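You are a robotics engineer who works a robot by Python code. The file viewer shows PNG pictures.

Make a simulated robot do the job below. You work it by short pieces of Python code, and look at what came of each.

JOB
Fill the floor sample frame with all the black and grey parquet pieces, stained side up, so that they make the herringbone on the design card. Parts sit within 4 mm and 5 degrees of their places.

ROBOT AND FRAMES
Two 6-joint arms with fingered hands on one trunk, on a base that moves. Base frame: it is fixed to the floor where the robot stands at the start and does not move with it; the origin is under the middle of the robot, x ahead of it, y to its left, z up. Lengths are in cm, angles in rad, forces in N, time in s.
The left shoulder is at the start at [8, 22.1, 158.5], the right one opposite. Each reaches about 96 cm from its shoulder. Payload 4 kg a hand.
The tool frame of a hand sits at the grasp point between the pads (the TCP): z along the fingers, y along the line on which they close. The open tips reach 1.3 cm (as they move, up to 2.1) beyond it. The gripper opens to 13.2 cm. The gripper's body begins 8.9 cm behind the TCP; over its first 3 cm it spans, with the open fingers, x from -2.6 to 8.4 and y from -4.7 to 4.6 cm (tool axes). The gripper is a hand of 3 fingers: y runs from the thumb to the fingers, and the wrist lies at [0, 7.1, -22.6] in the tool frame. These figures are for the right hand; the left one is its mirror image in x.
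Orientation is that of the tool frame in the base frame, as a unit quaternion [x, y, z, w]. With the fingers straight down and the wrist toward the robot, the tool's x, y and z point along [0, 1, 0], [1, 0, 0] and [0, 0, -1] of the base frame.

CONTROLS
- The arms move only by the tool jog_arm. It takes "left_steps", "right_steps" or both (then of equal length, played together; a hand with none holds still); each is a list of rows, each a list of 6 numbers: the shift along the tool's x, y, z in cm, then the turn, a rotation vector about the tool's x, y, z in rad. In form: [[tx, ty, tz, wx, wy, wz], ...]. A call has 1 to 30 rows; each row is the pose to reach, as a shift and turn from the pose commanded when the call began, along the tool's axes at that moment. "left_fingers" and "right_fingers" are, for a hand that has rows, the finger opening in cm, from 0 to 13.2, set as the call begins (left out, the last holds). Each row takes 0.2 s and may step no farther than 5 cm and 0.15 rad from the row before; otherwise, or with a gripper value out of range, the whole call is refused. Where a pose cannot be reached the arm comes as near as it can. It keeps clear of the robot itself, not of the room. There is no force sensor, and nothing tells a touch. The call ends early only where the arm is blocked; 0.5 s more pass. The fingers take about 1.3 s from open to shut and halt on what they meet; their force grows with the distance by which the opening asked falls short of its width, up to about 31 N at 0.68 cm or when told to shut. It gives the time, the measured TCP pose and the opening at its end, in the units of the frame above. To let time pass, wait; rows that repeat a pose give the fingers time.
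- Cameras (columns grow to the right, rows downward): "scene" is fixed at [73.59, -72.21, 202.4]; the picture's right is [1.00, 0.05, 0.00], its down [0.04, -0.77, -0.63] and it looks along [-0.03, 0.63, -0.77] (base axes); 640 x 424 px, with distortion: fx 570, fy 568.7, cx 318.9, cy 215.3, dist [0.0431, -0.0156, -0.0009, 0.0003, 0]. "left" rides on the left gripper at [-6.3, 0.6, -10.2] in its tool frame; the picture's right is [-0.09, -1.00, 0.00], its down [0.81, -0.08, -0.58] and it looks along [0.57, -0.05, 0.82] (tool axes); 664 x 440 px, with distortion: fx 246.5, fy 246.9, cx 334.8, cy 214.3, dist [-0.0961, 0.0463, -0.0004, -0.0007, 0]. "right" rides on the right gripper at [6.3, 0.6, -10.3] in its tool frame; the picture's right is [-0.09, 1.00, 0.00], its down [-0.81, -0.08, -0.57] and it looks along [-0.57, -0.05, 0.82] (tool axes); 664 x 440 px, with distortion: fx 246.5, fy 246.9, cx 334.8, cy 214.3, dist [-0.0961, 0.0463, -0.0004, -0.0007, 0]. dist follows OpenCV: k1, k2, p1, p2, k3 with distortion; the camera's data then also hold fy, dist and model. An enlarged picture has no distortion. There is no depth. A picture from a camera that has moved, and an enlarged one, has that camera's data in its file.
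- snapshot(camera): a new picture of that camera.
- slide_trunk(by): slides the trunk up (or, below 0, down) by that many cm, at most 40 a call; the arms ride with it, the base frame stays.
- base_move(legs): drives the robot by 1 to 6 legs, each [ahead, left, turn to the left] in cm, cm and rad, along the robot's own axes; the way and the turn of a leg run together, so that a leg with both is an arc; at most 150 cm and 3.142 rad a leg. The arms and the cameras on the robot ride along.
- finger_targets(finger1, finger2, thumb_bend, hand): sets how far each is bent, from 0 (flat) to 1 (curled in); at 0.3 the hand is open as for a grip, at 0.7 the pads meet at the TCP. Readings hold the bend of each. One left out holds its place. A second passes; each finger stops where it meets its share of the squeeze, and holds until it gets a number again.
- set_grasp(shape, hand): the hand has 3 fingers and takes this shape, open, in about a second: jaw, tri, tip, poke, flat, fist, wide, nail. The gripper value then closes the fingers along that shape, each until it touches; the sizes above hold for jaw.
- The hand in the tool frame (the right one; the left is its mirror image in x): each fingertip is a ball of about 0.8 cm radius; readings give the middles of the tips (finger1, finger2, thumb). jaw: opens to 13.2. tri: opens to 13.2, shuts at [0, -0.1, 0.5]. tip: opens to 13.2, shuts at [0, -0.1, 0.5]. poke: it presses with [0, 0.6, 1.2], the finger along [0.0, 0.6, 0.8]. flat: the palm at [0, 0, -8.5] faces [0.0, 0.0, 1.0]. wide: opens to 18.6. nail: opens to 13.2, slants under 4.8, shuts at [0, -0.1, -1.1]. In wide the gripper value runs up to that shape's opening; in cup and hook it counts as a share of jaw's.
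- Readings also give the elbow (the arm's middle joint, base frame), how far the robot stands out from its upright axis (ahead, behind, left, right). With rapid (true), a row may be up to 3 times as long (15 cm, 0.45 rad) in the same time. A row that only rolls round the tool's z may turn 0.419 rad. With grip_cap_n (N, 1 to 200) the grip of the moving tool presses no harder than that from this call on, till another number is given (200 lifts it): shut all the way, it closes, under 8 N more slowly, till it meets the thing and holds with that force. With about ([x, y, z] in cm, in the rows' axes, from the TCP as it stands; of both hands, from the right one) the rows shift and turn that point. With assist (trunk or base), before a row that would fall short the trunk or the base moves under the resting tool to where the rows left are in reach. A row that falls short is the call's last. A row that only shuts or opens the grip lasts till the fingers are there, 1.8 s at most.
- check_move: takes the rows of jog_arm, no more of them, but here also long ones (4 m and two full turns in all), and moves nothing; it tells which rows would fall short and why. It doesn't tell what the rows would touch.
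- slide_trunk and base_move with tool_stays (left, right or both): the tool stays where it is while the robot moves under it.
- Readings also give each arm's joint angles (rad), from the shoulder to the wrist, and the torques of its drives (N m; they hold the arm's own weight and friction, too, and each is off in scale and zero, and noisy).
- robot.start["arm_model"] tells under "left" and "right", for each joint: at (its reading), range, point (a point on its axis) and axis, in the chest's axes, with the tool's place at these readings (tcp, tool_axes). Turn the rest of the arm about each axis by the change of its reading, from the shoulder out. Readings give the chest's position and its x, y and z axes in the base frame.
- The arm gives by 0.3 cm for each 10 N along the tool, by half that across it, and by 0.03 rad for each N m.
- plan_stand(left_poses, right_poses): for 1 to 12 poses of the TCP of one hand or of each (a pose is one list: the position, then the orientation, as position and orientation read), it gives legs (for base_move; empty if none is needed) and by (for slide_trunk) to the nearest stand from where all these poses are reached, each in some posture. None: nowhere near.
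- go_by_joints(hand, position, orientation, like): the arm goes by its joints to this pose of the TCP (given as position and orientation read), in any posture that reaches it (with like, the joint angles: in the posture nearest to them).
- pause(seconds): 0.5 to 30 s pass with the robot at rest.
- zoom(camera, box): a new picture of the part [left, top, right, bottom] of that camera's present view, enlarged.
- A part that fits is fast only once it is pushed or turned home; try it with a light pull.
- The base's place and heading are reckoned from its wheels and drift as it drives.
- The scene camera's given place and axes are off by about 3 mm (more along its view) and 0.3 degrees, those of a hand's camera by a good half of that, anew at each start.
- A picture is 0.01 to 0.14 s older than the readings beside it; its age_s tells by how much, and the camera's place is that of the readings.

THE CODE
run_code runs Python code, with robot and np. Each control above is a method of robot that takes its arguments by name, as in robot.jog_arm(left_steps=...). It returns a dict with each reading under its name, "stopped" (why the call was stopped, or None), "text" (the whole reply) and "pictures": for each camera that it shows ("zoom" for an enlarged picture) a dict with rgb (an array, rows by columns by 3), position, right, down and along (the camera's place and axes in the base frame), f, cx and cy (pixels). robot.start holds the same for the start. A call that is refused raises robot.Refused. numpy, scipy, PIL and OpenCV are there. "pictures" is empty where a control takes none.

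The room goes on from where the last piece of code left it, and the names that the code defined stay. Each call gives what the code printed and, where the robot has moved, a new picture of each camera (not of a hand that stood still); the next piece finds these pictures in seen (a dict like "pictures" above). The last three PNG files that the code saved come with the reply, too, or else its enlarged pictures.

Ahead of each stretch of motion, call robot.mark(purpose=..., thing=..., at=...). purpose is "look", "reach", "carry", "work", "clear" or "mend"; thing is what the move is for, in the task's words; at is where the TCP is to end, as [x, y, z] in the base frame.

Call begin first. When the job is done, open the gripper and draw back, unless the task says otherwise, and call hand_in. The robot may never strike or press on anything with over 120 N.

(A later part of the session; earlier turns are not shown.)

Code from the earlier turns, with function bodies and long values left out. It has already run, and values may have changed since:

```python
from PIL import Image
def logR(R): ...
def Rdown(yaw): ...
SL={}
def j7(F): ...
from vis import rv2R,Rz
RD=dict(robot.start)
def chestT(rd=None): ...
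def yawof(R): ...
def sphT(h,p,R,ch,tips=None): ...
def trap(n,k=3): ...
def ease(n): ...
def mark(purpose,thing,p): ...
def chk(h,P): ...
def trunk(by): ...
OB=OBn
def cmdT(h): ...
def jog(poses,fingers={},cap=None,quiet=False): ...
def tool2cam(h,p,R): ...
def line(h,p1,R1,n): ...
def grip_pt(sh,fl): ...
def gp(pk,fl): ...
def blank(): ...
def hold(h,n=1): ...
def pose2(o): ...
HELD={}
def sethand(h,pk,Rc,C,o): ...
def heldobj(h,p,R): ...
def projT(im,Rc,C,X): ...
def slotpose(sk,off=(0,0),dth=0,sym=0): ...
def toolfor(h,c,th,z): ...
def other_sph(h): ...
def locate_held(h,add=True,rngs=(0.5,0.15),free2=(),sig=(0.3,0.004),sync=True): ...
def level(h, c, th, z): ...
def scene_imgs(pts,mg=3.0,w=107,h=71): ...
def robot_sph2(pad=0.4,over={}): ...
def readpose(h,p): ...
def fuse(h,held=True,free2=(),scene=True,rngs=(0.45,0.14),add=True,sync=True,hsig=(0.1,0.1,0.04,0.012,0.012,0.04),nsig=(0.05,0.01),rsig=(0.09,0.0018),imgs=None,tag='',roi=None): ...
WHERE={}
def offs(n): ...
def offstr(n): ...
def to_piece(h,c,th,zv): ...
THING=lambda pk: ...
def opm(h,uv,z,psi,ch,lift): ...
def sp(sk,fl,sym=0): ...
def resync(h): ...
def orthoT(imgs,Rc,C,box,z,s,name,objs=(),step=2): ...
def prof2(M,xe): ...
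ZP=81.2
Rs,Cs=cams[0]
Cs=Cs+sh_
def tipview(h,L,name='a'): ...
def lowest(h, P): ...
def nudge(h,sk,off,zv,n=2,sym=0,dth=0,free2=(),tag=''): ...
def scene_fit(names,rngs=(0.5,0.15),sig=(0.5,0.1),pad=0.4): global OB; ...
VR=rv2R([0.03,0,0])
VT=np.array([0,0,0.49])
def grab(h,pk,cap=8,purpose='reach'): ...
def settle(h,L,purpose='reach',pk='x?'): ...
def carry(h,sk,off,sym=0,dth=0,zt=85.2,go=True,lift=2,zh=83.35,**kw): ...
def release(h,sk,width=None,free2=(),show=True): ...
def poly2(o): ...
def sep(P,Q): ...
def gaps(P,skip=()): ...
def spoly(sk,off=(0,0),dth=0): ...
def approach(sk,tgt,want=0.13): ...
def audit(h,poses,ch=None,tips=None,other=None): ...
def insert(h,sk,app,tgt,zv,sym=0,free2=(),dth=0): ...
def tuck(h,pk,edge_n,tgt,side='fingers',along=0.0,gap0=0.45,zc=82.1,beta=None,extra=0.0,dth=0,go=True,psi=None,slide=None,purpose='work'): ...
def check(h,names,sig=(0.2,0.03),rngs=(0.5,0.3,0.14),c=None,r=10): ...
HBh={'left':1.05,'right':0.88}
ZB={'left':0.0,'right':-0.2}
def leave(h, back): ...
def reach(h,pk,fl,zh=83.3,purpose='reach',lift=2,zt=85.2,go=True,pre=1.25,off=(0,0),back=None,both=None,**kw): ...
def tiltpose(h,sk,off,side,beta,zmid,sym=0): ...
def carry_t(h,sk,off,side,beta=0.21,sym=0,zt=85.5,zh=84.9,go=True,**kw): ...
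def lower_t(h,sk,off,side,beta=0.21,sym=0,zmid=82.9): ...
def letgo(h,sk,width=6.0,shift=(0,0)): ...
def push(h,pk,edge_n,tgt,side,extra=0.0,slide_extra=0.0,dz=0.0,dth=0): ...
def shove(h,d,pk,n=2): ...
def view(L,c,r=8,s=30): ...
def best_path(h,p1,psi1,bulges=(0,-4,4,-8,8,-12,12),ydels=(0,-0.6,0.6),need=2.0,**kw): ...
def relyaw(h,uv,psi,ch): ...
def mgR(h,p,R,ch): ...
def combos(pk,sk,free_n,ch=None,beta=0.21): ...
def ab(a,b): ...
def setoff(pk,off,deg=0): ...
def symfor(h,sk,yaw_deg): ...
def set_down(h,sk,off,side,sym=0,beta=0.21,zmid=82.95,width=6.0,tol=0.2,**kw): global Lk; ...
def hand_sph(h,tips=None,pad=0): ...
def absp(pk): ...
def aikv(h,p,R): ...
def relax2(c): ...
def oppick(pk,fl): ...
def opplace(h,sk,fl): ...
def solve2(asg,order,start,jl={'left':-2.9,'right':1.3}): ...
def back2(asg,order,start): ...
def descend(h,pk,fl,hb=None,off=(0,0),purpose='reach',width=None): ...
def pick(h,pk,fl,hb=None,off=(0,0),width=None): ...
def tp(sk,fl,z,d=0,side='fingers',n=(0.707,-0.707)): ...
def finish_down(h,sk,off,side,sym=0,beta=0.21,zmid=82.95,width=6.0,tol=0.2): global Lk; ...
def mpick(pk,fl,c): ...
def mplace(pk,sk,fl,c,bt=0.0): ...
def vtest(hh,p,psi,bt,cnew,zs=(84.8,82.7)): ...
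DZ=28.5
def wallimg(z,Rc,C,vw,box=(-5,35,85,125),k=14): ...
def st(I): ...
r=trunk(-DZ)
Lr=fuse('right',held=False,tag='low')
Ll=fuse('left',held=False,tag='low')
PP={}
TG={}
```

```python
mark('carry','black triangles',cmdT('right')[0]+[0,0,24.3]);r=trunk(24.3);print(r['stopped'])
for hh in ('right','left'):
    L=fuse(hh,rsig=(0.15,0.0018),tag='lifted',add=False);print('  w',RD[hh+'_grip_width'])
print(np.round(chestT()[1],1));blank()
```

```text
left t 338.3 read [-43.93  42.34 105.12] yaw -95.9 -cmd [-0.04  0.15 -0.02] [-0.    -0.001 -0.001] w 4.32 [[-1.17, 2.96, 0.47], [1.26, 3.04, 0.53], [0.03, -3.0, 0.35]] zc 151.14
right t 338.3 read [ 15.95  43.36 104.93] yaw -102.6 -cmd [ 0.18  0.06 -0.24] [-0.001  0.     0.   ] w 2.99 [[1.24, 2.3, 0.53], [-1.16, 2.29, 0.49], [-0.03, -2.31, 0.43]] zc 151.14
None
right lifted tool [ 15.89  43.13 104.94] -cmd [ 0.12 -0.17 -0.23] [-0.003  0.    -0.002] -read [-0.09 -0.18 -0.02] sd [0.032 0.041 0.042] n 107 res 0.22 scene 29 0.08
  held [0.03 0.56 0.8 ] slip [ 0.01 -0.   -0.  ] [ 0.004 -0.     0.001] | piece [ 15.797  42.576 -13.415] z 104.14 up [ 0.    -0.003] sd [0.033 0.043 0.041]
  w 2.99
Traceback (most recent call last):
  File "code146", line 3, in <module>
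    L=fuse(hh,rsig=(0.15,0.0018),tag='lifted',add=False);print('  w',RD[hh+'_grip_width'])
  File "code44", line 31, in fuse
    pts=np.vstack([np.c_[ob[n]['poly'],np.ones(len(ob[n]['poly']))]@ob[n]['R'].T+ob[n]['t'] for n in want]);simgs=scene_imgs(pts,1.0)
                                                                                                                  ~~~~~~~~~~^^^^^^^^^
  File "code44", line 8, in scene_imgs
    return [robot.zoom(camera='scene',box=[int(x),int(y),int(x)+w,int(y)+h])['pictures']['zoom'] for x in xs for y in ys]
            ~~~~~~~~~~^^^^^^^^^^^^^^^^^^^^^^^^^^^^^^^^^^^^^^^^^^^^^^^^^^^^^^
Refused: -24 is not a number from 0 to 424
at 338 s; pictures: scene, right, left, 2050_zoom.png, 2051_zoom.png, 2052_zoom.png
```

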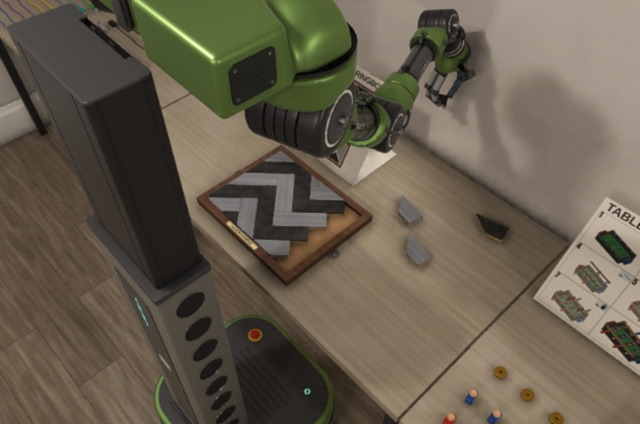

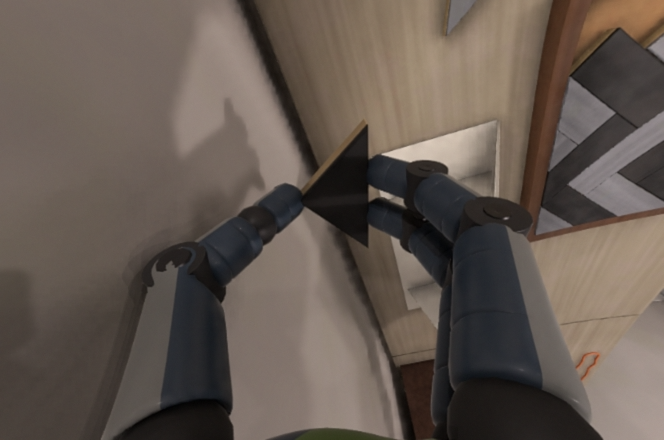

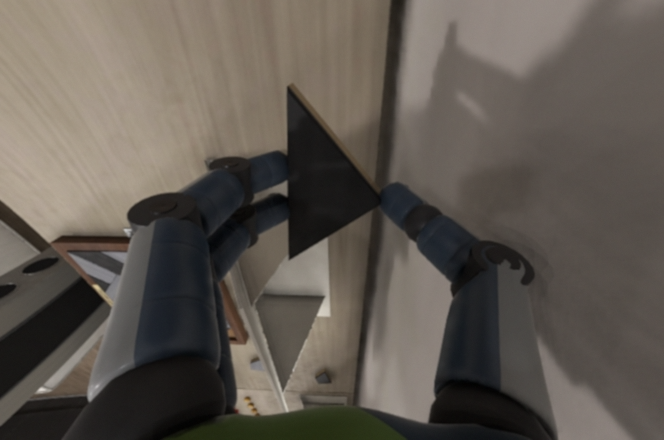

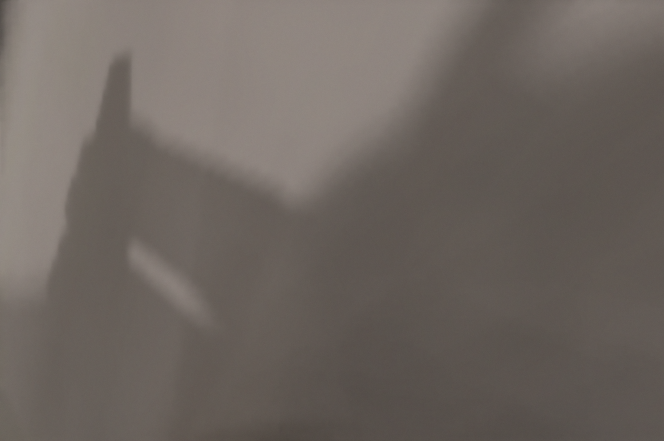

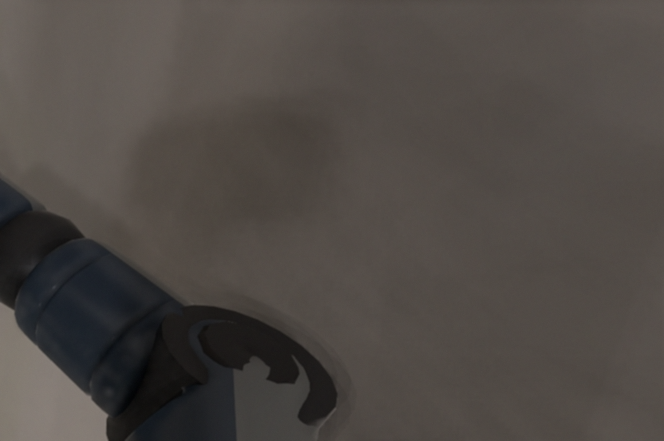

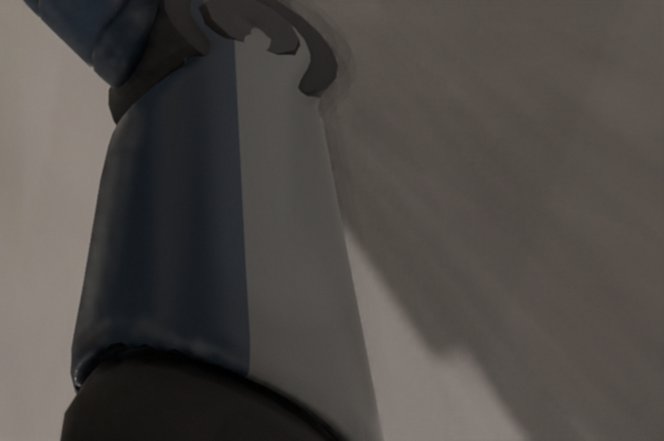

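```python
L=fuse('left',rsig=(0.15,0.0018),tag='lifted',add=False,scene=False)
h='right';off17=approach(17,(-0.06,0.03),0.14)
def glide(h,sk,off,beta=0.0,side='fingers',zh=84.5,**kw):
    pt,Rt=tiltpose(h,sk,off,side,beta,zh+ZB[h]);P=best_path(h,pt+[0,0,0.7],yawof(Rt),lift=0,drop=0,wmax=0.13,**kw)
    k=min(7,len(P)-3);a=np.r_[np.zeros(len(P)-k-1),ease(k),1];v=logR(P[-1][1].T@Rt);P=[(p,R@rv2R(v*ai)) for (p,R),ai in zip(P,a)]+[(pt,Rt)]
    print('low %.2f'%lowest(h,P),chk(h,P),audit(h,P,tips=RD[h+'_fingertips'],other=other_sph(h)));return P
P=glide(h,17,off17,need=0.3,bulges=(0,4,8))
for p,R in P[::2]+[P[-1]]: print('   ',np.round(p,1),round(np.degrees(yawof(R))),round(np.arccos(-R[2,2]),2),np.round(sphT(h,p,R,chestT(),None)[1],2),{k:v for k,v in audit(h,[(p,R)],tips=RD[h+'_fingertips']).items() if k in ('card','wall')})
print(chk(h,P+[tiltpose(h,17,off17,'fingers',0,83.1)]));blank()
```

```text
left lifted tool [-43.92  42.29 105.2 ] -cmd [-0.03  0.09  0.06] [-0.     0.001 -0.   ] -read [0. 0. 0.] sd [0.15 0.15 0.15] n 76 res 0.12 scene 0 
  held [0.01 0.78 0.9 ] slip [-0.02 -0.04  0.01] [ 0.002 -0.005 -0.001] | piece [-43.993  41.507  -6.116] z 104.31 up [ 0.006 -0.006] sd [0.151 0.15  0.152]
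slot 17 approach [-0.03  0.09] {16: np.float64(0.14), 'R': np.float64(0.17), 'F': np.float64(0.16)} at target {16: np.float64(0.16), 'R': np.float64(0.2), 'F': np.float64(0.1)}
path {'n': 16.0, 'mg': 0.41, 'dq': 0.16, 'tilt': 0.0, 'q3': 1.06, 'q2': -0.44, 'card': 5.2, 'wall': 1.36, 'box': 74.98, 'card2': 34.44, 'arm': 28.85} bulge 0 0
low 0.65 every row is in reach {'n': 17.0, 'mg': 0.41, 'dq': 0.16, 'tilt': 0.0, 'q3': 1.06, 'q2': -0.44, 'card': 5.2, 'wall': 1.36, 'box': 74.98, 'card2': 34.44, 'arm': 28.85}
    [ 15.8  42.2 104.8] -102 0.0 [-0.35  0.71  1.06 -0.35 -1.2  -2.57] {'card': 6.38, 'wall': 1.36}
    [ 15.6  36.2 103.3] -101 0.0 [-0.38  0.53  1.34 -0.35 -1.28 -2.59] {'card': 5.2, 'wall': 7.34}
    [ 15.2  28.  100.5] -99 0.0 [-0.44  0.3   1.6  -0.36 -1.33 -2.58] {'card': 7.0, 'wall': 15.5}
    [14.9 19.8 96.9] -97 0.0 [-0.53  0.09  1.78 -0.39 -1.31 -2.52] {'card': 10.13, 'wall': 23.66}
    [14.5 11.6 93. ] -95 0.0 [-0.65 -0.1   1.88 -0.44 -1.26 -2.4 ] {'card': 13.61, 'wall': 31.82}
    [14.2  3.4 89.4] -93 0.0 [-0.83 -0.27  1.92 -0.53 -1.22 -2.21] {'card': 17.98, 'wall': 39.98}
    [13.8 -4.8 86.7] -91 0.0 [-1.09 -0.39  1.93 -0.62 -1.25 -1.94] {'card': 23.36, 'wall': 48.14}
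    [ 13.6 -10.8  85.2] -90 0.0 [-1.34 -0.44  1.92 -0.67 -1.34 -1.72] {'card': 28.17, 'wall': 54.12}
    [ 13.5 -11.8  84.3] -89 0.0 [-1.38 -0.44  1.9  -0.68 -1.34 -1.67] {'card': 28.71, 'wall': 55.06}
    [ 13.5 -11.8  84.3] -89 0.0 [-1.38 -0.44  1.9  -0.68 -1.34 -1.67] {'card': 28.71, 'wall': 55.06}
every row is in reach
at 338 s; pictures: scene
```

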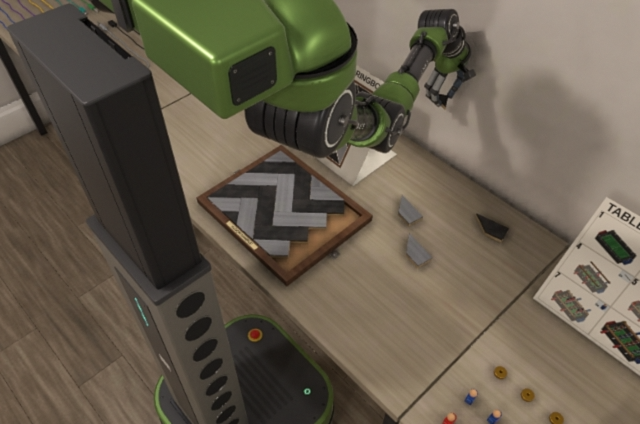

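```python
mark('carry',THING('Rb_tri'),P[-1][0]);jog({h:P},quiet=True);print(RD['right_grip_width'])
L=fuse(h,tag='hover');o=L['objs']['Rb_tri'];print('OFF',np.round(o['t'][:2]-SL[17]['c'],2),gaps(poly2(o)));view(L,np.r_[SL[17]['c'],82.5],7)
```

```text
3.07
right hover tool [ 13.51 -11.67  84.45] -cmd [0.   0.12 0.15] [-0.002  0.001 -0.006] -read [-0.07 -0.11  0.  ] sd [0.006 0.008 0.014] n 323 res 0.36 scene 0 
  held [0.01 0.53 0.81] slip [-0.02 -0.03  0.  ] [0.002 0.006 0.002] | piece [ 13.523 -12.202  -0.413] z 83.64 up [-0.001 -0.002] sd [0.025 0.016 0.034]
OFF [-0.05  0.24] {16: np.float64(0.026601065850879735), 'R': np.float64(0.19704577801512713), 'F': np.float64(0.29337646909777604)}
at 342 s; pictures: scene, right, a.png
```

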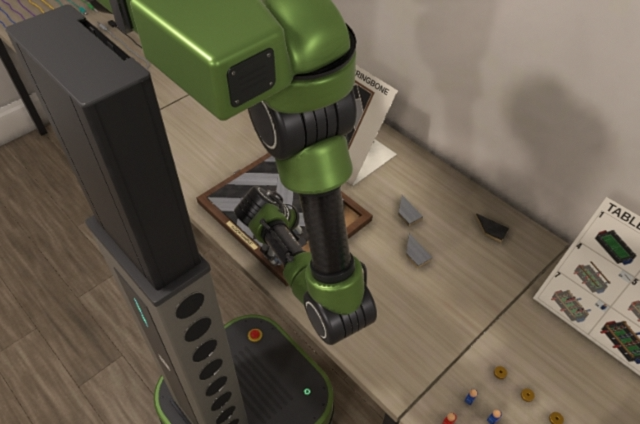

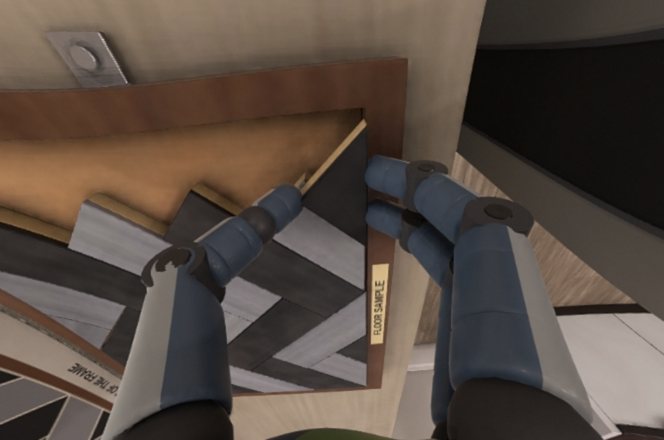

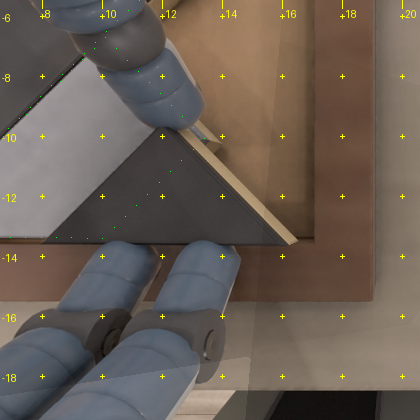

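```python
L=lower_t(h,17,off17+[0,-0.04],'fingers',beta=0.01,zmid=83.4);o=L['objs']['Rb_tri'];print(gaps(poly2(o)));view(L,np.r_[SL[17]['c'],82.5],7)
```

```text
right down tool [ 13.47 -11.81  83.29] -cmd [-0.06  0.06  0.09] [-0.     0.     0.002] -read [-0.   -0.08  0.03] sd [0.006 0.007 0.013] n 307 res 0.34 scene 0 
  held [0.01 0.53 0.81] slip [ 0. -0.  0.] [ 0.001  0.004 -0.001] | piece [ 13.489 -12.333   0.118] z 82.47 up [-0.006 -0.015] sd [0.028 0.016 0.037]
  OFF [-0.09  0.11] w 3.07
{16: np.float64(0.0818146707384173), 'R': np.float64(0.22165997341807753), 'F': np.float64(0.17873573691644218)}
at 343 s; pictures: scene, right, a.png
```

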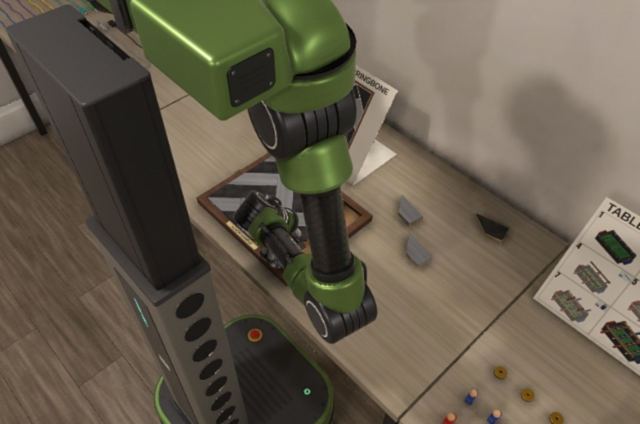

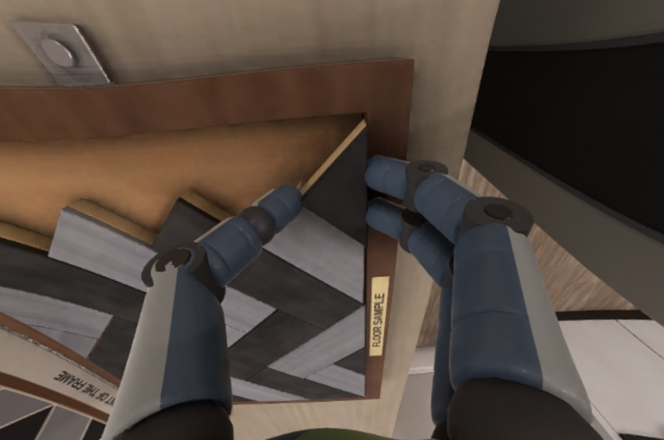

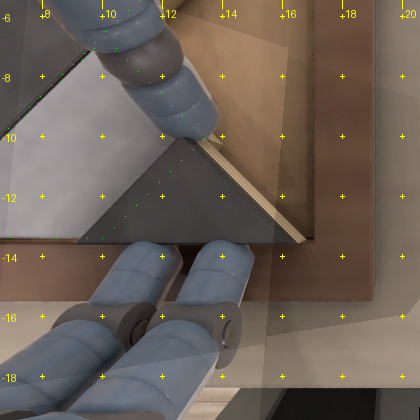

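```python
L=letgo(h,17,4.0);view(L,np.r_[SL[17]['c'],82.5],7);print(offs('Rb_tri'),absp('Rb_tri'))
```

```text
right let go tool [ 13.48 -11.8   83.26] -cmd [ 0.01  0.02 -0.02] [-0.  0. -0.] -read [-0.   -0.07  0.01] sd [0.006 0.008 0.013] n 288 res 0.32 scene 0 
   Rb_tri 17 moved [0.096 0.092] -1.35 sd [0.208 0.216] OFF [ 0.01  0.2  -1.23] n 18 0
  edge residuals [-0.003  0.001  0.003] {16: 0.07, 'R': 0.15, 'F': 0.21}
[ 0.00792933  0.20392106 -1.22856871] (np.float64(-0.13858708532274294), np.float64(0.1498008468085518))
at 344 s; pictures: scene, right, a.png
```

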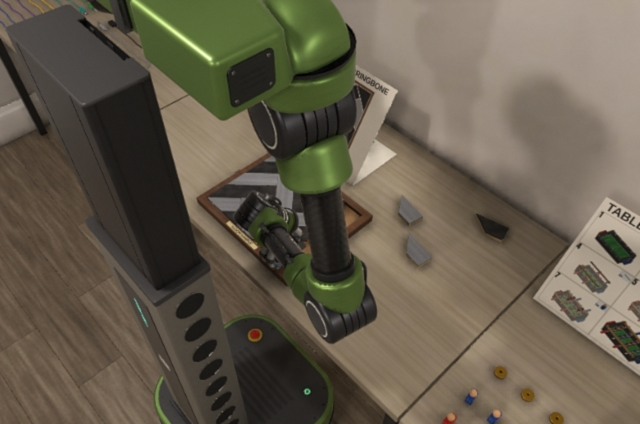

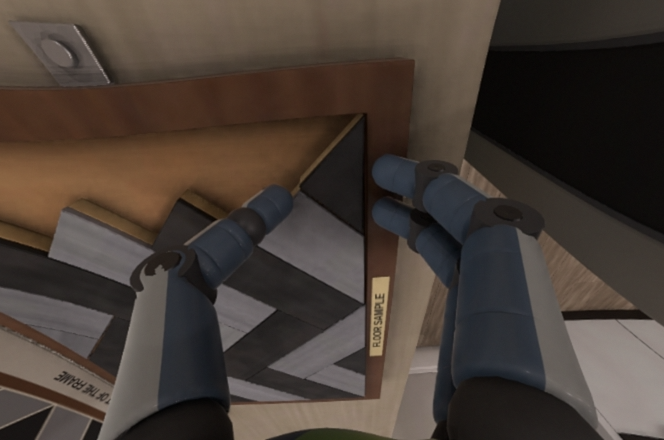

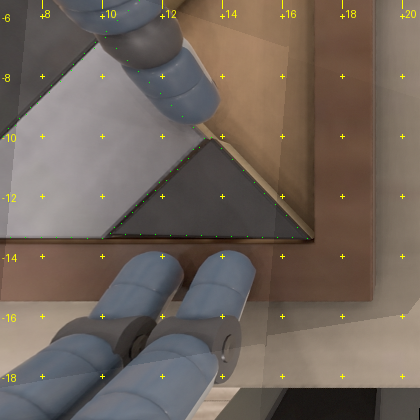

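```python
orthoT(L['imgs'],L['Rc'],L['C'],(9,18,-14.5,-8.5),ZP+1.26,110,'a',[OB[n] for n in WHERE],1)
I=np.array(Image.open('a.png').convert('RGB')).astype(float);Image.fromarray(np.clip(255*(I/255)**0.6,0,255).astype(np.uint8)).save('a.png');print(np.round(poly2(OB['Rb_tri']),2),np.round(poly2(OB['Lg_st1']),2))
```

```text
[[ 10.26 -13.26]
 [ 16.86 -13.4 ]
 [ 13.63 -10.04]] [[ 10.11  -6.71]
 [  3.34 -13.33]
 [ 10.02 -13.4 ]
 [ 13.41 -10.09]]
at 344 s; pictures: a.png
```

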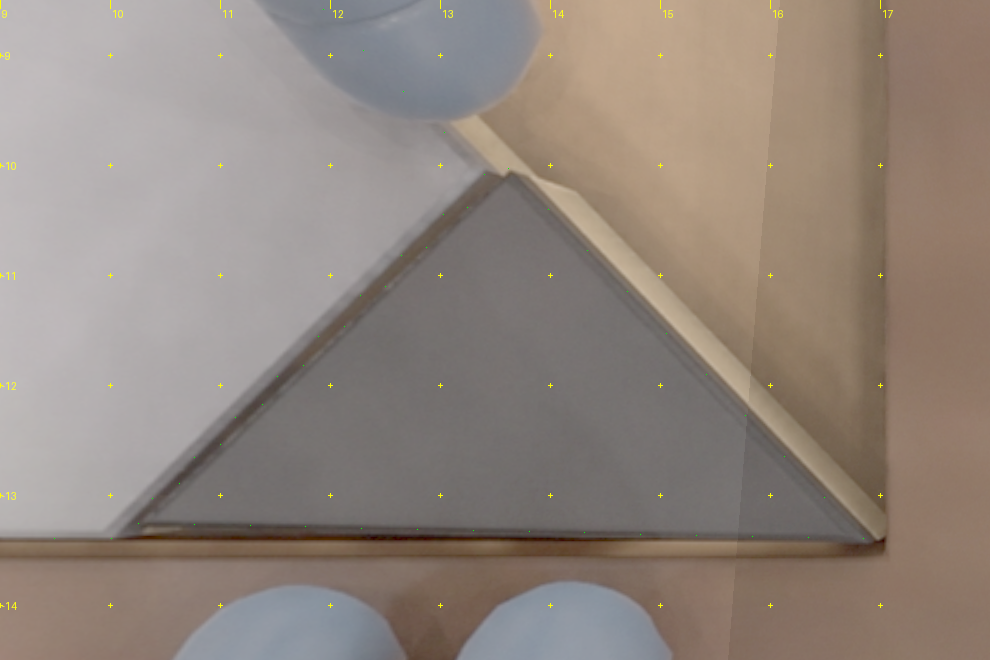

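```python
w=RD['right_grip_width'];yf=(w+1.7)/2;tt=VR.T@(np.array([0,-yf+0.01,0.39])-VT);tf=VR.T@(np.array([0,yf+0.01,0.51])-VT);p0,R0=cmdT(h);print(np.round(p0+R0@tt,2))
Rt=Rdown(yawof(R0))@rv2R([-0.085,0,0]);v=logR(Rt@R0.T)
P=[(np.array(m)-(rv2R(v*a)@R0)@tt,rv2R(v*a)@R0) for m,a in (((14.3,-9.1,83.15),0.4),((14.9,-9.55,82.75),1),((14.6,-10.05,82.68),1),((14.28,-10.52,82.68),1))]
print([round((p+R@tf)[2],2) for p,R in P],chk(h,P));assert chk(h,P)=='every row is in reach'
mark('work',THING('Rb_tri'),P[-1][0]);jog({h:P},quiet=True);print(RD['right_fingertips']);setoff('Rb_tri',(-0.1,0.0),0)
L=check(h,['Rb_tri','Lg_st1'],sig=(0.12,0.02),r=7);print(absp('Rb_tri'),absp('Lg_st1'))
```

```text
[13.44 -8.97 83.31]
[np.float64(83.36), np.float64(83.28), np.float64(83.21), np.float64(83.21)] every row is in reach
[[1.24, 2.7, 0.48], [-1.19, 2.79, 0.54], [-0.04, -3.0, 0.38]]
right check tool [ 14.28 -13.3   82.86] -cmd [-0.04  0.04 -0.05] [ 0.001 -0.003 -0.001] -read [-0.06 -0.03 -0.03] sd [0.006 0.007 0.014] n 265 res 0.43 scene 0 
   Rb_tri 17 moved [-0.182 -0.182] -0.06 sd [0.086 0.086] OFF [-0.28 -0.18 -0.06] n 15 0
   Lg_st1 16 moved [0. 0.] 0.00 sd [0.12 0.12] OFF [-0.12  0.14 -0.63] n 0 0
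   gaps 17 {16: 0.16, 'R': 0.42, 'F': -0.11}
   gaps 16 {7: 0.23, 15: 0.06, 17: 0.16, 'F': 0.21}
(np.float64(-0.07094690507502638), np.float64(-0.3279489056122158)) (np.float64(-0.18662886226476758), np.float64(0.017919084806333887))
at 346 s; pictures: scene, right, chk.png
```

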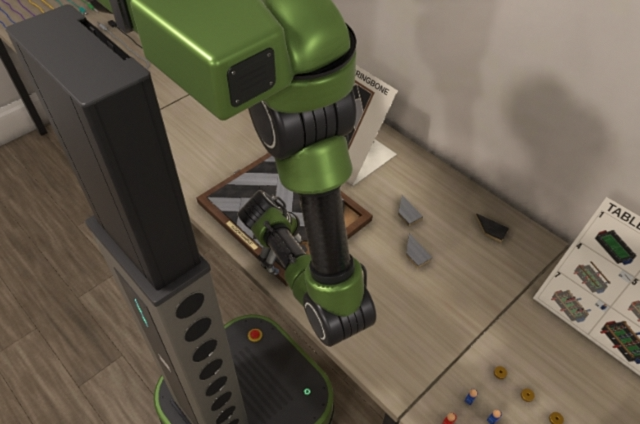

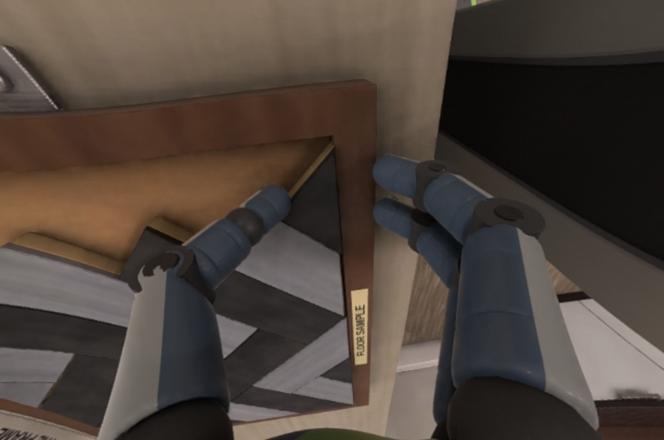

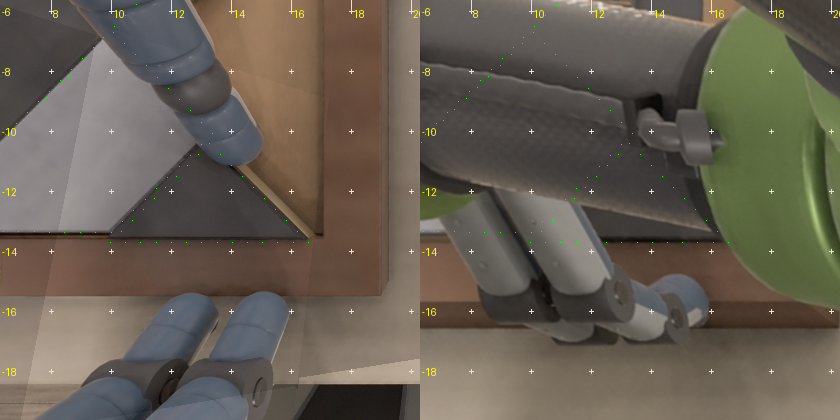

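```python
setoff('Rb_tri',(-0.35,-0.03),0)
def bright(n,g=0.6):
    I=np.array(Image.open(n+'.png').convert('RGB')).astype(float);Image.fromarray(np.clip(255*(I/255)**g,0,255).astype(np.uint8)).save(n+'.png')
orthoT(L['imgs'],L['Rc'],L['C'],(9,18,-14.5,-8.5),ZP+1.26,110,'a',[OB[n] for n in WHERE],1);bright('a');print(np.round(spoly(17,(0,0)),2),np.round(poly2(OB['Rb_tri']),2))
orthoT(scene_imgs(np.array([13,-13,82.]),5),Rs,Cs,(9,18,-14.5,-8.5),ZP+1.26,110,'b',[OB[n] for n in WHERE],1);bright('b')
```

```text
[[ 10.28 -13.54]
 [ 16.87 -13.54]
 [ 13.58 -10.24]] [[  9.93 -13.57]
 [ 16.52 -13.57]
 [ 13.23 -10.27]]
at 346 s; pictures: a.png, b.png
```

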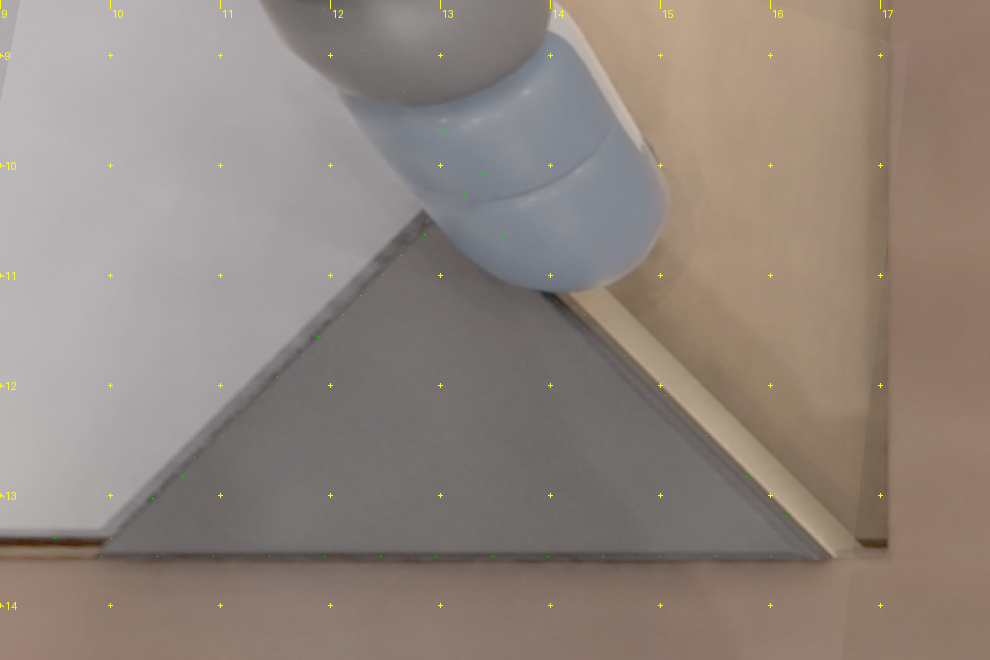

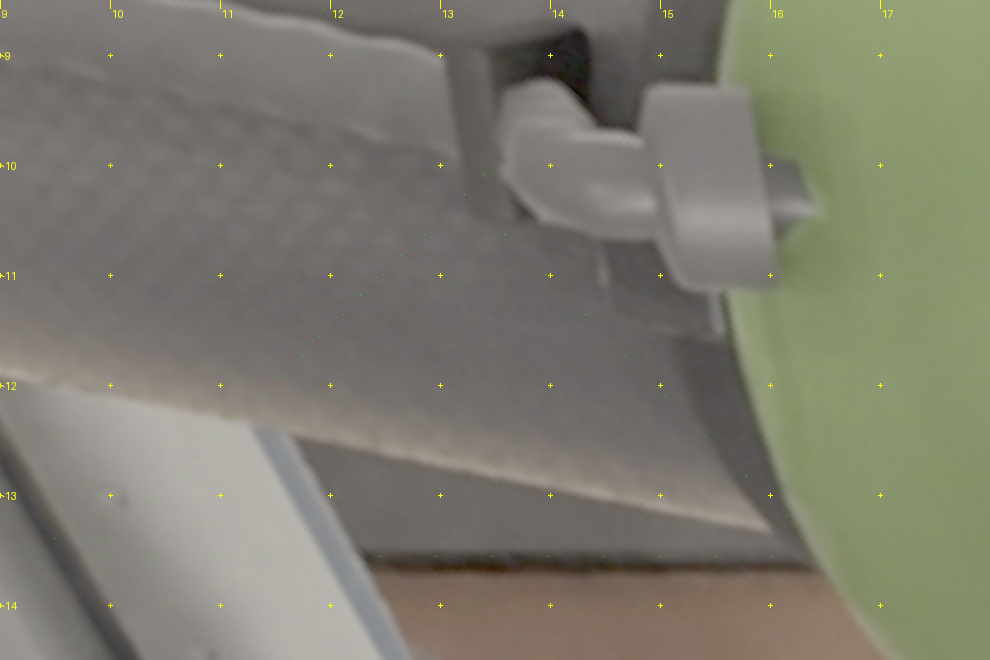

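```python
setoff('Rb_tri',(-0.40,-0.05),0);p0,R0=cmdT(h);print(np.round(p0+R0@tf,2),np.round(p0+R0@tt,2))
Rt=Rdown(-np.pi/2)@rv2R([0.07,0,0]);v=logR(Rt@R0.T)
P=[(np.array(m)-(rv2R(v*a)@R0)@tf,rv2R(v*a)@R0) for m,a in (((14.1,-15.5,83.3),0.5),((13.2,-14.95,83.15),1),((12.85,-14.55,83.0),1),((13.1,-14.3,83.0),1),((13.3,-14.1,83.0),1))]
print([np.round(p+R@tt,2) for p,R in P],chk(h,P));assert chk(h,P)=='every row is in reach'
mark('mend',THING('Rb_tri'),P[-1][0]);jog({h:P},quiet=True);print(RD['right_fingertips'])
L=fuse(h,held=False,free2=['Rb_tri'],nsig=(0.15,0.02),rngs=(0.35,0.2,0.12),tag='eased');print('fingers',np.round(L['p']+L['R']@tf,2),absp('Rb_tri'))
orthoT(L['imgs'],L['Rc'],L['C'],(9,18,-15,-8.5),ZP+1.26,110,'a',[OB[n] for n in WHERE],1);bright('a')
```

```text
[ 14.32 -16.13  83.16] [ 14.24 -10.48  82.64]
[array([14.06, -9.82, 83.21]), array([13.2 , -9.28, 83.5 ]), array([12.85, -8.88, 83.35]), array([13.1 , -8.63, 83.35]), array([13.3 , -8.43, 83.35])] every row is in reach
[[1.24, 2.7, 0.48], [-1.19, 2.79, 0.54], [-0.02, -2.83, 0.4]]
right eased tool [ 13.21 -11.38  83.17] -cmd [-0.09 -0.13  0.04] [0.001 0.005 0.003] -read [-0.03 -0.1  -0.01] sd [0.006 0.007 0.012] n 320 res 0.44 scene 0 
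   Rb_tri 17 moved [-0.013 -0.013] -0.09 sd [0.106 0.107] OFF [-0.41 -0.06 -0.09] n 18 0
fingers [ 13.22 -14.23  83.03] (np.float64(-0.24751115921170522), np.float64(-0.33629367637496566))
at 348 s; pictures: scene, right, a.png
```

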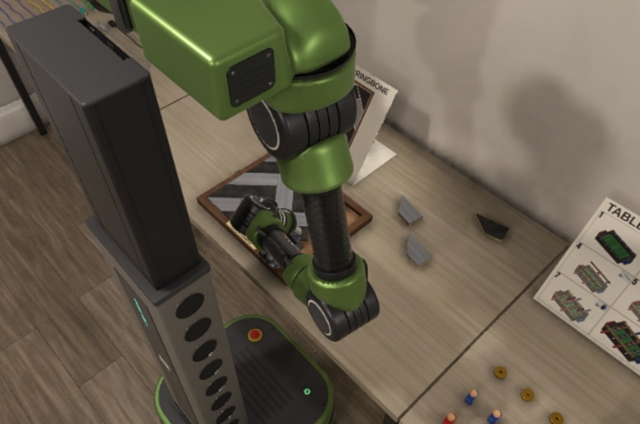

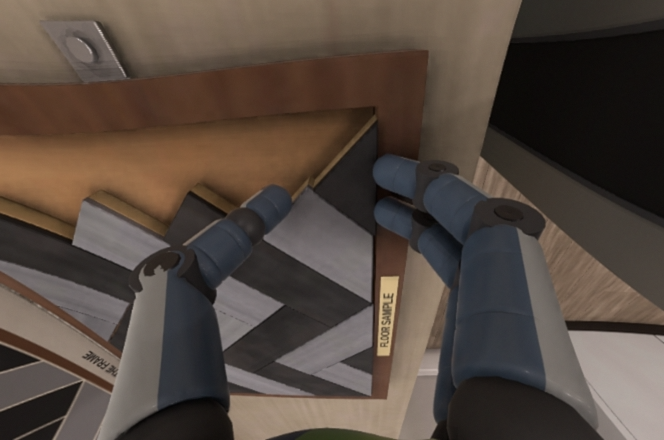

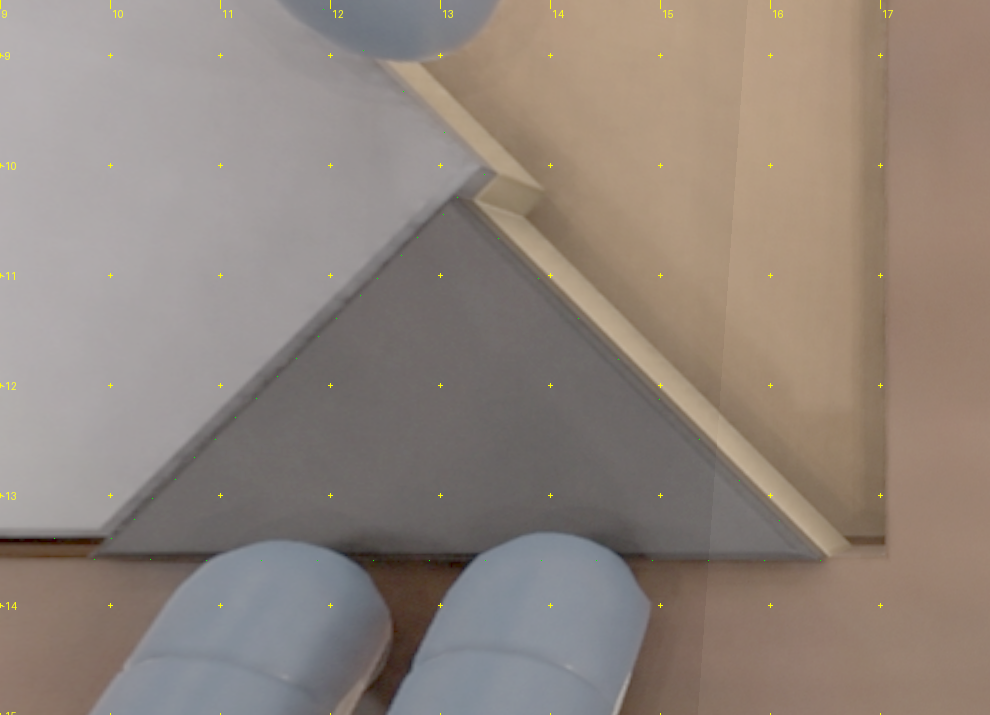

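```python
p0,R0=cmdT(h);t=p0+[0.38,0.33,-0.04];mark('mend',THING('Rb_tri'),t);jog({h:line(h,t,R0,2)},quiet=True);print(RD['right_fingertips']);setoff('Rb_tri',(-0.3,0.05),0)
L=fuse(h,held=False,free2=['Rb_tri'],nsig=(0.15,0.02),rngs=(0.35,0.2,0.12),tag='eased');print('fingers',np.round(L['p']+L['R']@tf,2),absp('Rb_tri'))
orthoT(L['imgs'],L['Rc'],L['C'],(9,18,-15,-8.5),ZP+1.26,110,'a',[OB[n] for n in WHERE],1);bright('a')
```

```text
[[1.2, 2.9, 0.53], [-1.17, 2.87, 0.57], [-0.02, -2.83, 0.4]]
right eased tool [ 13.56 -10.97  83.23] -cmd [-0.04  0.08  0.1 ] [-0.003  0.002 -0.002] -read [-0.05 -0.13 -0.04] sd [0.005 0.007 0.013] n 317 res 0.39 scene 0 
   Rb_tri 17 moved [0.077 0.077] 0.06 sd [0.107 0.106] OFF [-0.22  0.13  0.06] n 18 0
fingers [ 13.56 -13.82  83.11] (np.float64(-0.2475977260895521), np.float64(-0.06809327554971648))
at 348 s; pictures: scene, right, a.png
```

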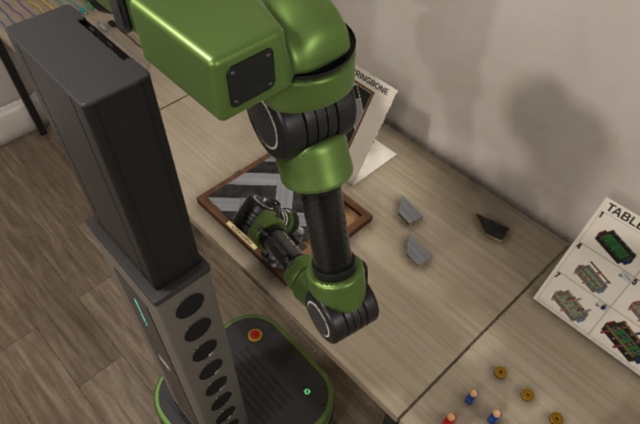

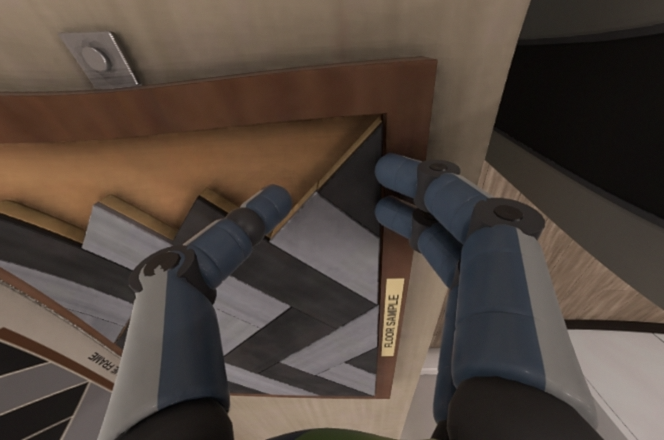

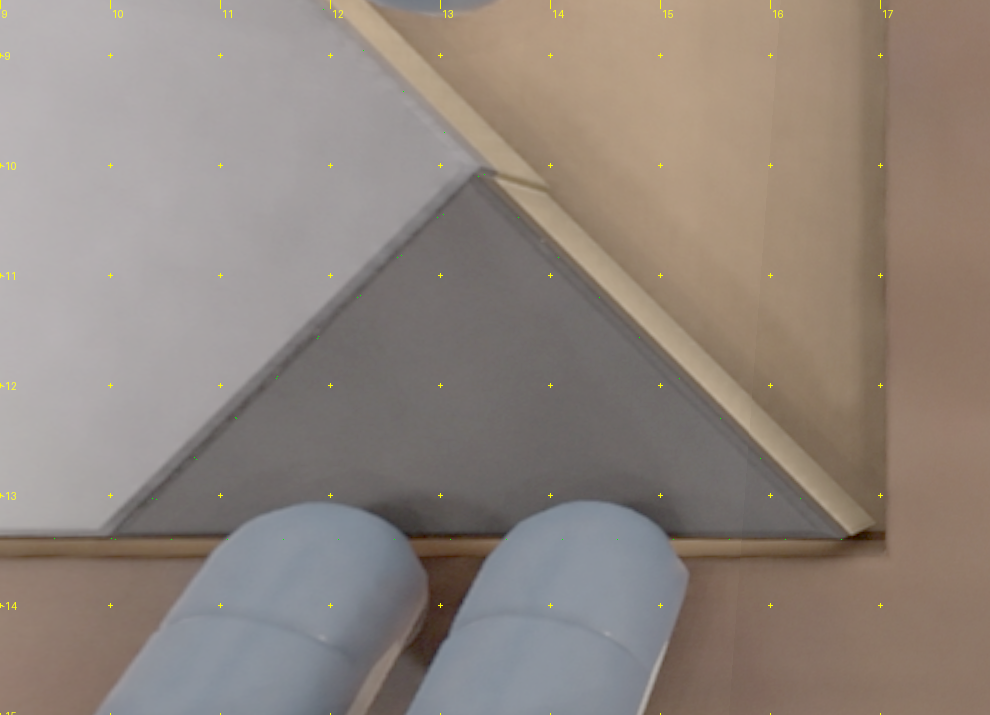

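```python
setoff('Rb_tri',(-0.22,0.14),0);setoff('Lg_st1',(-0.13,0.17),-0.3)
h='right';L=reach(h,'Rg_st2',0,back=(0,-0.25))
h='left';off21=approach(21,(-0.06,-0.06),0.13)
for b in (-8,-14,-20,-26):
    try:
        P=glide(h,21,off21,need=0.3,bulges=(b,),zh=84.6);print(b,len(P))
    except Exception as e: print(b,e)
blank()
```

```text
path {'n': 13.0, 'mg': 0.12, 'dq': 0.18, 'tilt': 0.03, 'q3': 1.65, 'q2': -0.44, 'card': 19.56, 'wall': 28.05, 'box': 81.73, 'card2': 18.45, 'arm': 30.17} bulge 4 0
low 0.92 every row is in reach
right over piece tool [35.2  15.23 83.24] -cmd [ 0.02 -0.08 -0.06] [ 0.002 -0.004  0.002] -read [-0.04 -0.09 -0.03] sd [0.01  0.007 0.018] n 197 res 0.29 scene 0 
slot 21 approach [-0.03 -0.03] {12: np.float64(0.23), 13: np.float64(0.09), 'R': np.float64(0.11), 'B': np.float64(0.1)} at target {12: np.float64(0.23), 13: np.float64(0.05), 'R': np.float64(0.14), 'B': np.float64(0.13)}
path {'n': 19.0, 'mg': 0.07, 'dq': 0.23, 'tilt': 0.0, 'q3': 0.7, 'q2': -0.19, 'card': -0.98, 'wall': 1.9, 'box': 14.73, 'card2': 41.75, 'arm': 9.73} bulge -8 0.6
low 0.85 every row is in reach {'n': 20.0, 'mg': 0.07, 'dq': 0.23, 'tilt': 0.0, 'q3': 0.7, 'q2': -0.19, 'card': -0.98, 'wall': 1.9, 'box': 14.73, 'card2': 41.75, 'arm': 9.73}
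-8 20
path {'n': 21.0, 'mg': 0.07, 'dq': 0.24, 'tilt': 0.0, 'q3': 0.7, 'q2': -0.31, 'card': 0.54, 'wall': 2.07, 'box': 14.52, 'card2': 41.75, 'arm': 9.73} bulge -14 0
low 0.85 every row is in reach {'n': 22.0, 'mg': 0.07, 'dq': 0.24, 'tilt': 0.0, 'q3': 0.7, 'q2': -0.31, 'card': 0.54, 'wall': 2.07, 'box': 14.52, 'card2': 41.75, 'arm': 9.73}
-14 22
path {'n': 24.0, 'mg': 0.07, 'dq': 0.23, 'tilt': 0.0, 'q3': 0.7, 'q2': -0.41, 'card': 2.6, 'wall': 2.16, 'box': 14.34, 'card2': 41.75, 'arm': 9.73} bulge -20 0.6
low 0.85 every row is in reach {'n': 25.0, 'mg': 0.07, 'dq': 0.23, 'tilt': 0.0, 'q3': 0.7, 'q2': -0.41, 'card': 2.6, 'wall': 2.16, 'box': 14.34, 'card2': 41.75, 'arm': 9.73}
-20 25
path {'n': 27.0, 'mg': 0.07, 'dq': 0.23, 'tilt': 0.0, 'q3': 0.7, 'q2': -0.51, 'card': 3.05, 'wall': 2.23, 'box': 14.21, 'card2': 41.75, 'arm': 9.73} bulge -26 0.6
low 0.85 left hand would fall short: row 17, 18, 19, 20, 21, 22, 23, 24, 25, 26, 27, 28 (row 17: the arm would meet the robot's body; short by 2.9 cm and 0.017 rad; another posture of the arm reaches the last pose; with assist the robot looks for a place from which the rows are in reach) {'n': 28.0, 'mg': 0.07, 'dq': 0.23, 'tilt': 0.0, 'q3': 0.7, 'q2': -0.51, 'card': 3.05, 'wall': 2.23, 'box': 14.21, 'card2': 41.75, 'arm': 9.73}
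-26 28
at 352 s; pictures: scene, right
```

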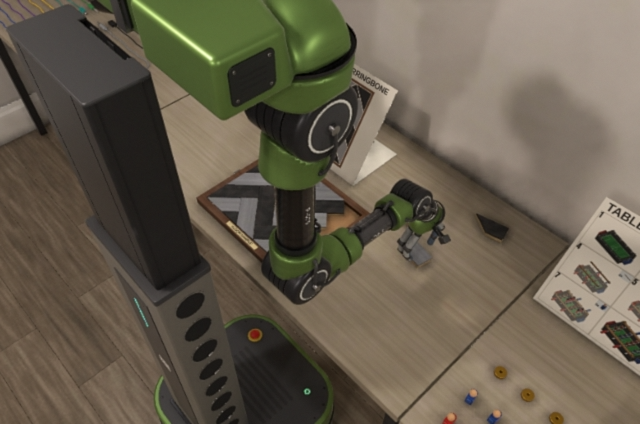

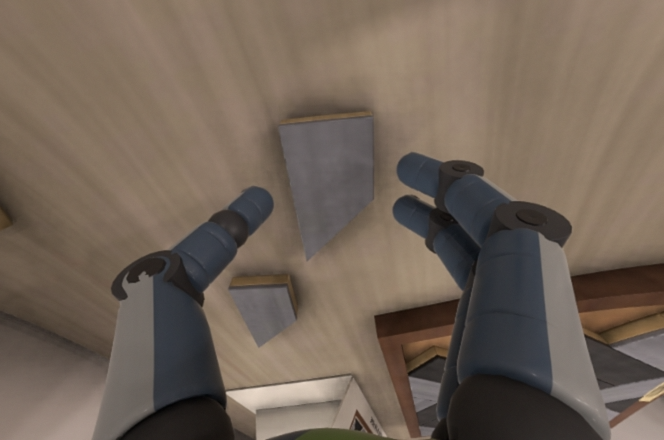

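```python
def bez(h,C1,C2,p1,R1,vmax=4.3,yp=1.0):
    p0,R0=cmdT(h);s=np.linspace(0,1,400)[:,None];B=(1-s)**3*p0+3*(1-s)**2*s*np.array(C1)+3*(1-s)*s*s*np.array(C2)+s**3*np.array(p1)
    d=np.r_[0,np.cumsum(np.linalg.norm(np.diff(B,axis=0),axis=1))];n=int(np.ceil(d[-1]/vmax))+3;a=trap(n,3);v=logR(R1@R0.T)
    return [(np.array([np.interp(x*d[-1],d,B[:,j]) for j in range(3)]),rv2R(v*x**yp)@R0) for x in a]
pt,Rt=tiltpose(h,21,off21,'fingers',0,84.6)
for C1,C2 in (((-45,14,108),(-15,8,90)),((-46,10,108),(-15,8,92)),((-46,12,110),(-20,10,95))):
  for yp in (1,0.6):
    P=bez(h,C1,C2,pt+[0,0,0.7],Rt,yp=yp)+[(pt,Rt)];print(C1,yp,len(P),'low %.2f'%lowest(h,P),chk(h,P)[:90],audit(h,P,tips=RD[h+'_fingertips'],other=other_sph(h)))
print(chk(h,P+[tiltpose(h,21,off21,'fingers',0,83.2)]),np.round(sphT(h,pt,Rt,chestT(),None)[1],2));blank()
```

```text
(-45, 14, 108) 1 23 low 0.85 every row is in reach {'n': 23.0, 'mg': 0.07, 'dq': 0.22, 'tilt': 0.0, 'q3': 0.68, 'q2': -0.29, 'card': 3.45, 'wall': 2.02, 'box': 14.08, 'card2': 41.75, 'arm': 9.73}
(-45, 14, 108) 0.6 23 low 0.85 every row is in reach {'n': 23.0, 'mg': 0.07, 'dq': 0.22, 'tilt': 0.0, 'q3': 0.66, 'q2': -0.28, 'card': 3.67, 'wall': 2.05, 'box': 14.11, 'card2': 41.75, 'arm': 9.73}
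(-46, 10, 108) 1 24 low 0.85 every row is in reach {'n': 24.0, 'mg': 0.07, 'dq': 0.22, 'tilt': 0.0, 'q3': 0.68, 'q2': -0.3, 'card': 3.57, 'wall': 1.99, 'box': 14.02, 'card2': 41.75, 'arm': 9.73}
(-46, 10, 108) 0.6 24 low 0.85 every row is in reach {'n': 24.0, 'mg': 0.07, 'dq': 0.21, 'tilt': 0.0, 'q3': 0.66, 'q2': -0.29, 'card': 3.77, 'wall': 2.02, 'box': 14.08, 'card2': 41.75, 'arm': 9.73}
(-46, 12, 110) 1 23 low 0.85 every row is in reach {'n': 23.0, 'mg': 0.07, 'dq': 0.22, 'tilt': 0.0, 'q3': 0.68, 'q2': -0.27, 'card': 3.58, 'wall': 2.03, 'box': 14.01, 'card2': 41.75, 'arm': 9.73}
(-46, 12, 110) 0.6 23 low 0.85 every row is in reach {'n': 23.0, 'mg': 0.07, 'dq': 0.22, 'tilt': 0.0, 'q3': 0.66, 'q2': -0.26, 'card': 3.8, 'wall': 2.06, 'box': 14.07, 'card2': 41.75, 'arm': 9.73}
every row is in reach [-0.6  -0.06  1.58  0.13 -0.86  2.92]
at 352 s; pictures: scene
```

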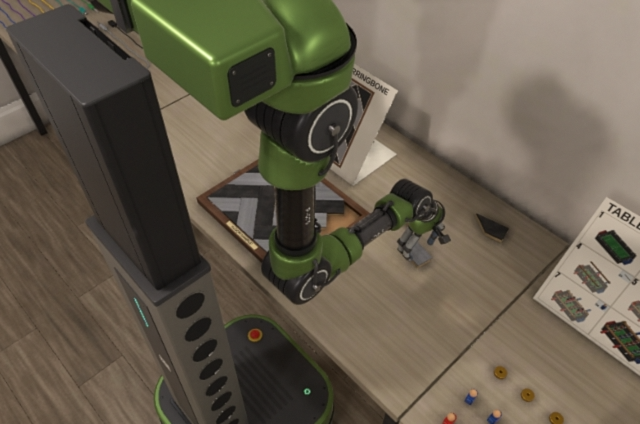

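```python
P=bez(h,(-46,12,110),(-20,10,95),pt+[0,0,0.7],Rt,yp=0.6)+[(pt,Rt)];mark('carry',THING('Lb_big'),pt);jog({h:P},quiet=True);print(RD['left_grip_width'])
L=fuse(h,tag='hover');o=L['objs']['Lb_big'];print('OFF',np.round(o['t'][:2]-SL[21]['c'],2),gaps(poly2(o)));view(L,np.r_[SL[21]['c'],82.5],7)
```

```text
4.45
left hover tool [15.14 11.55 84.55] -cmd [-0.08 -0.29 -0.05] [ 0.003  0.001 -0.001] -read [-0.12 -0.08  0.02] sd [0.011 0.007 0.01 ] n 272 res 0.37 scene 24 0.18
  held [-0.01  0.75  0.87] slip [-0.02 -0.04 -0.02] [-0.     0.001 -0.004] | piece [ 14.606  11.031 -44.86 ] z 83.67 up [-0.002 -0.009] sd [0.014 0.014 0.018]
OFF [-0.1  -0.28] {12: np.float64(0.35839903438742304), 13: np.float64(-0.14741167221704998), 'R': np.float64(0.17077347659911268), 'B': np.float64(0.35140087214308124)}
at 358 s; pictures: scene, left, a.png
```

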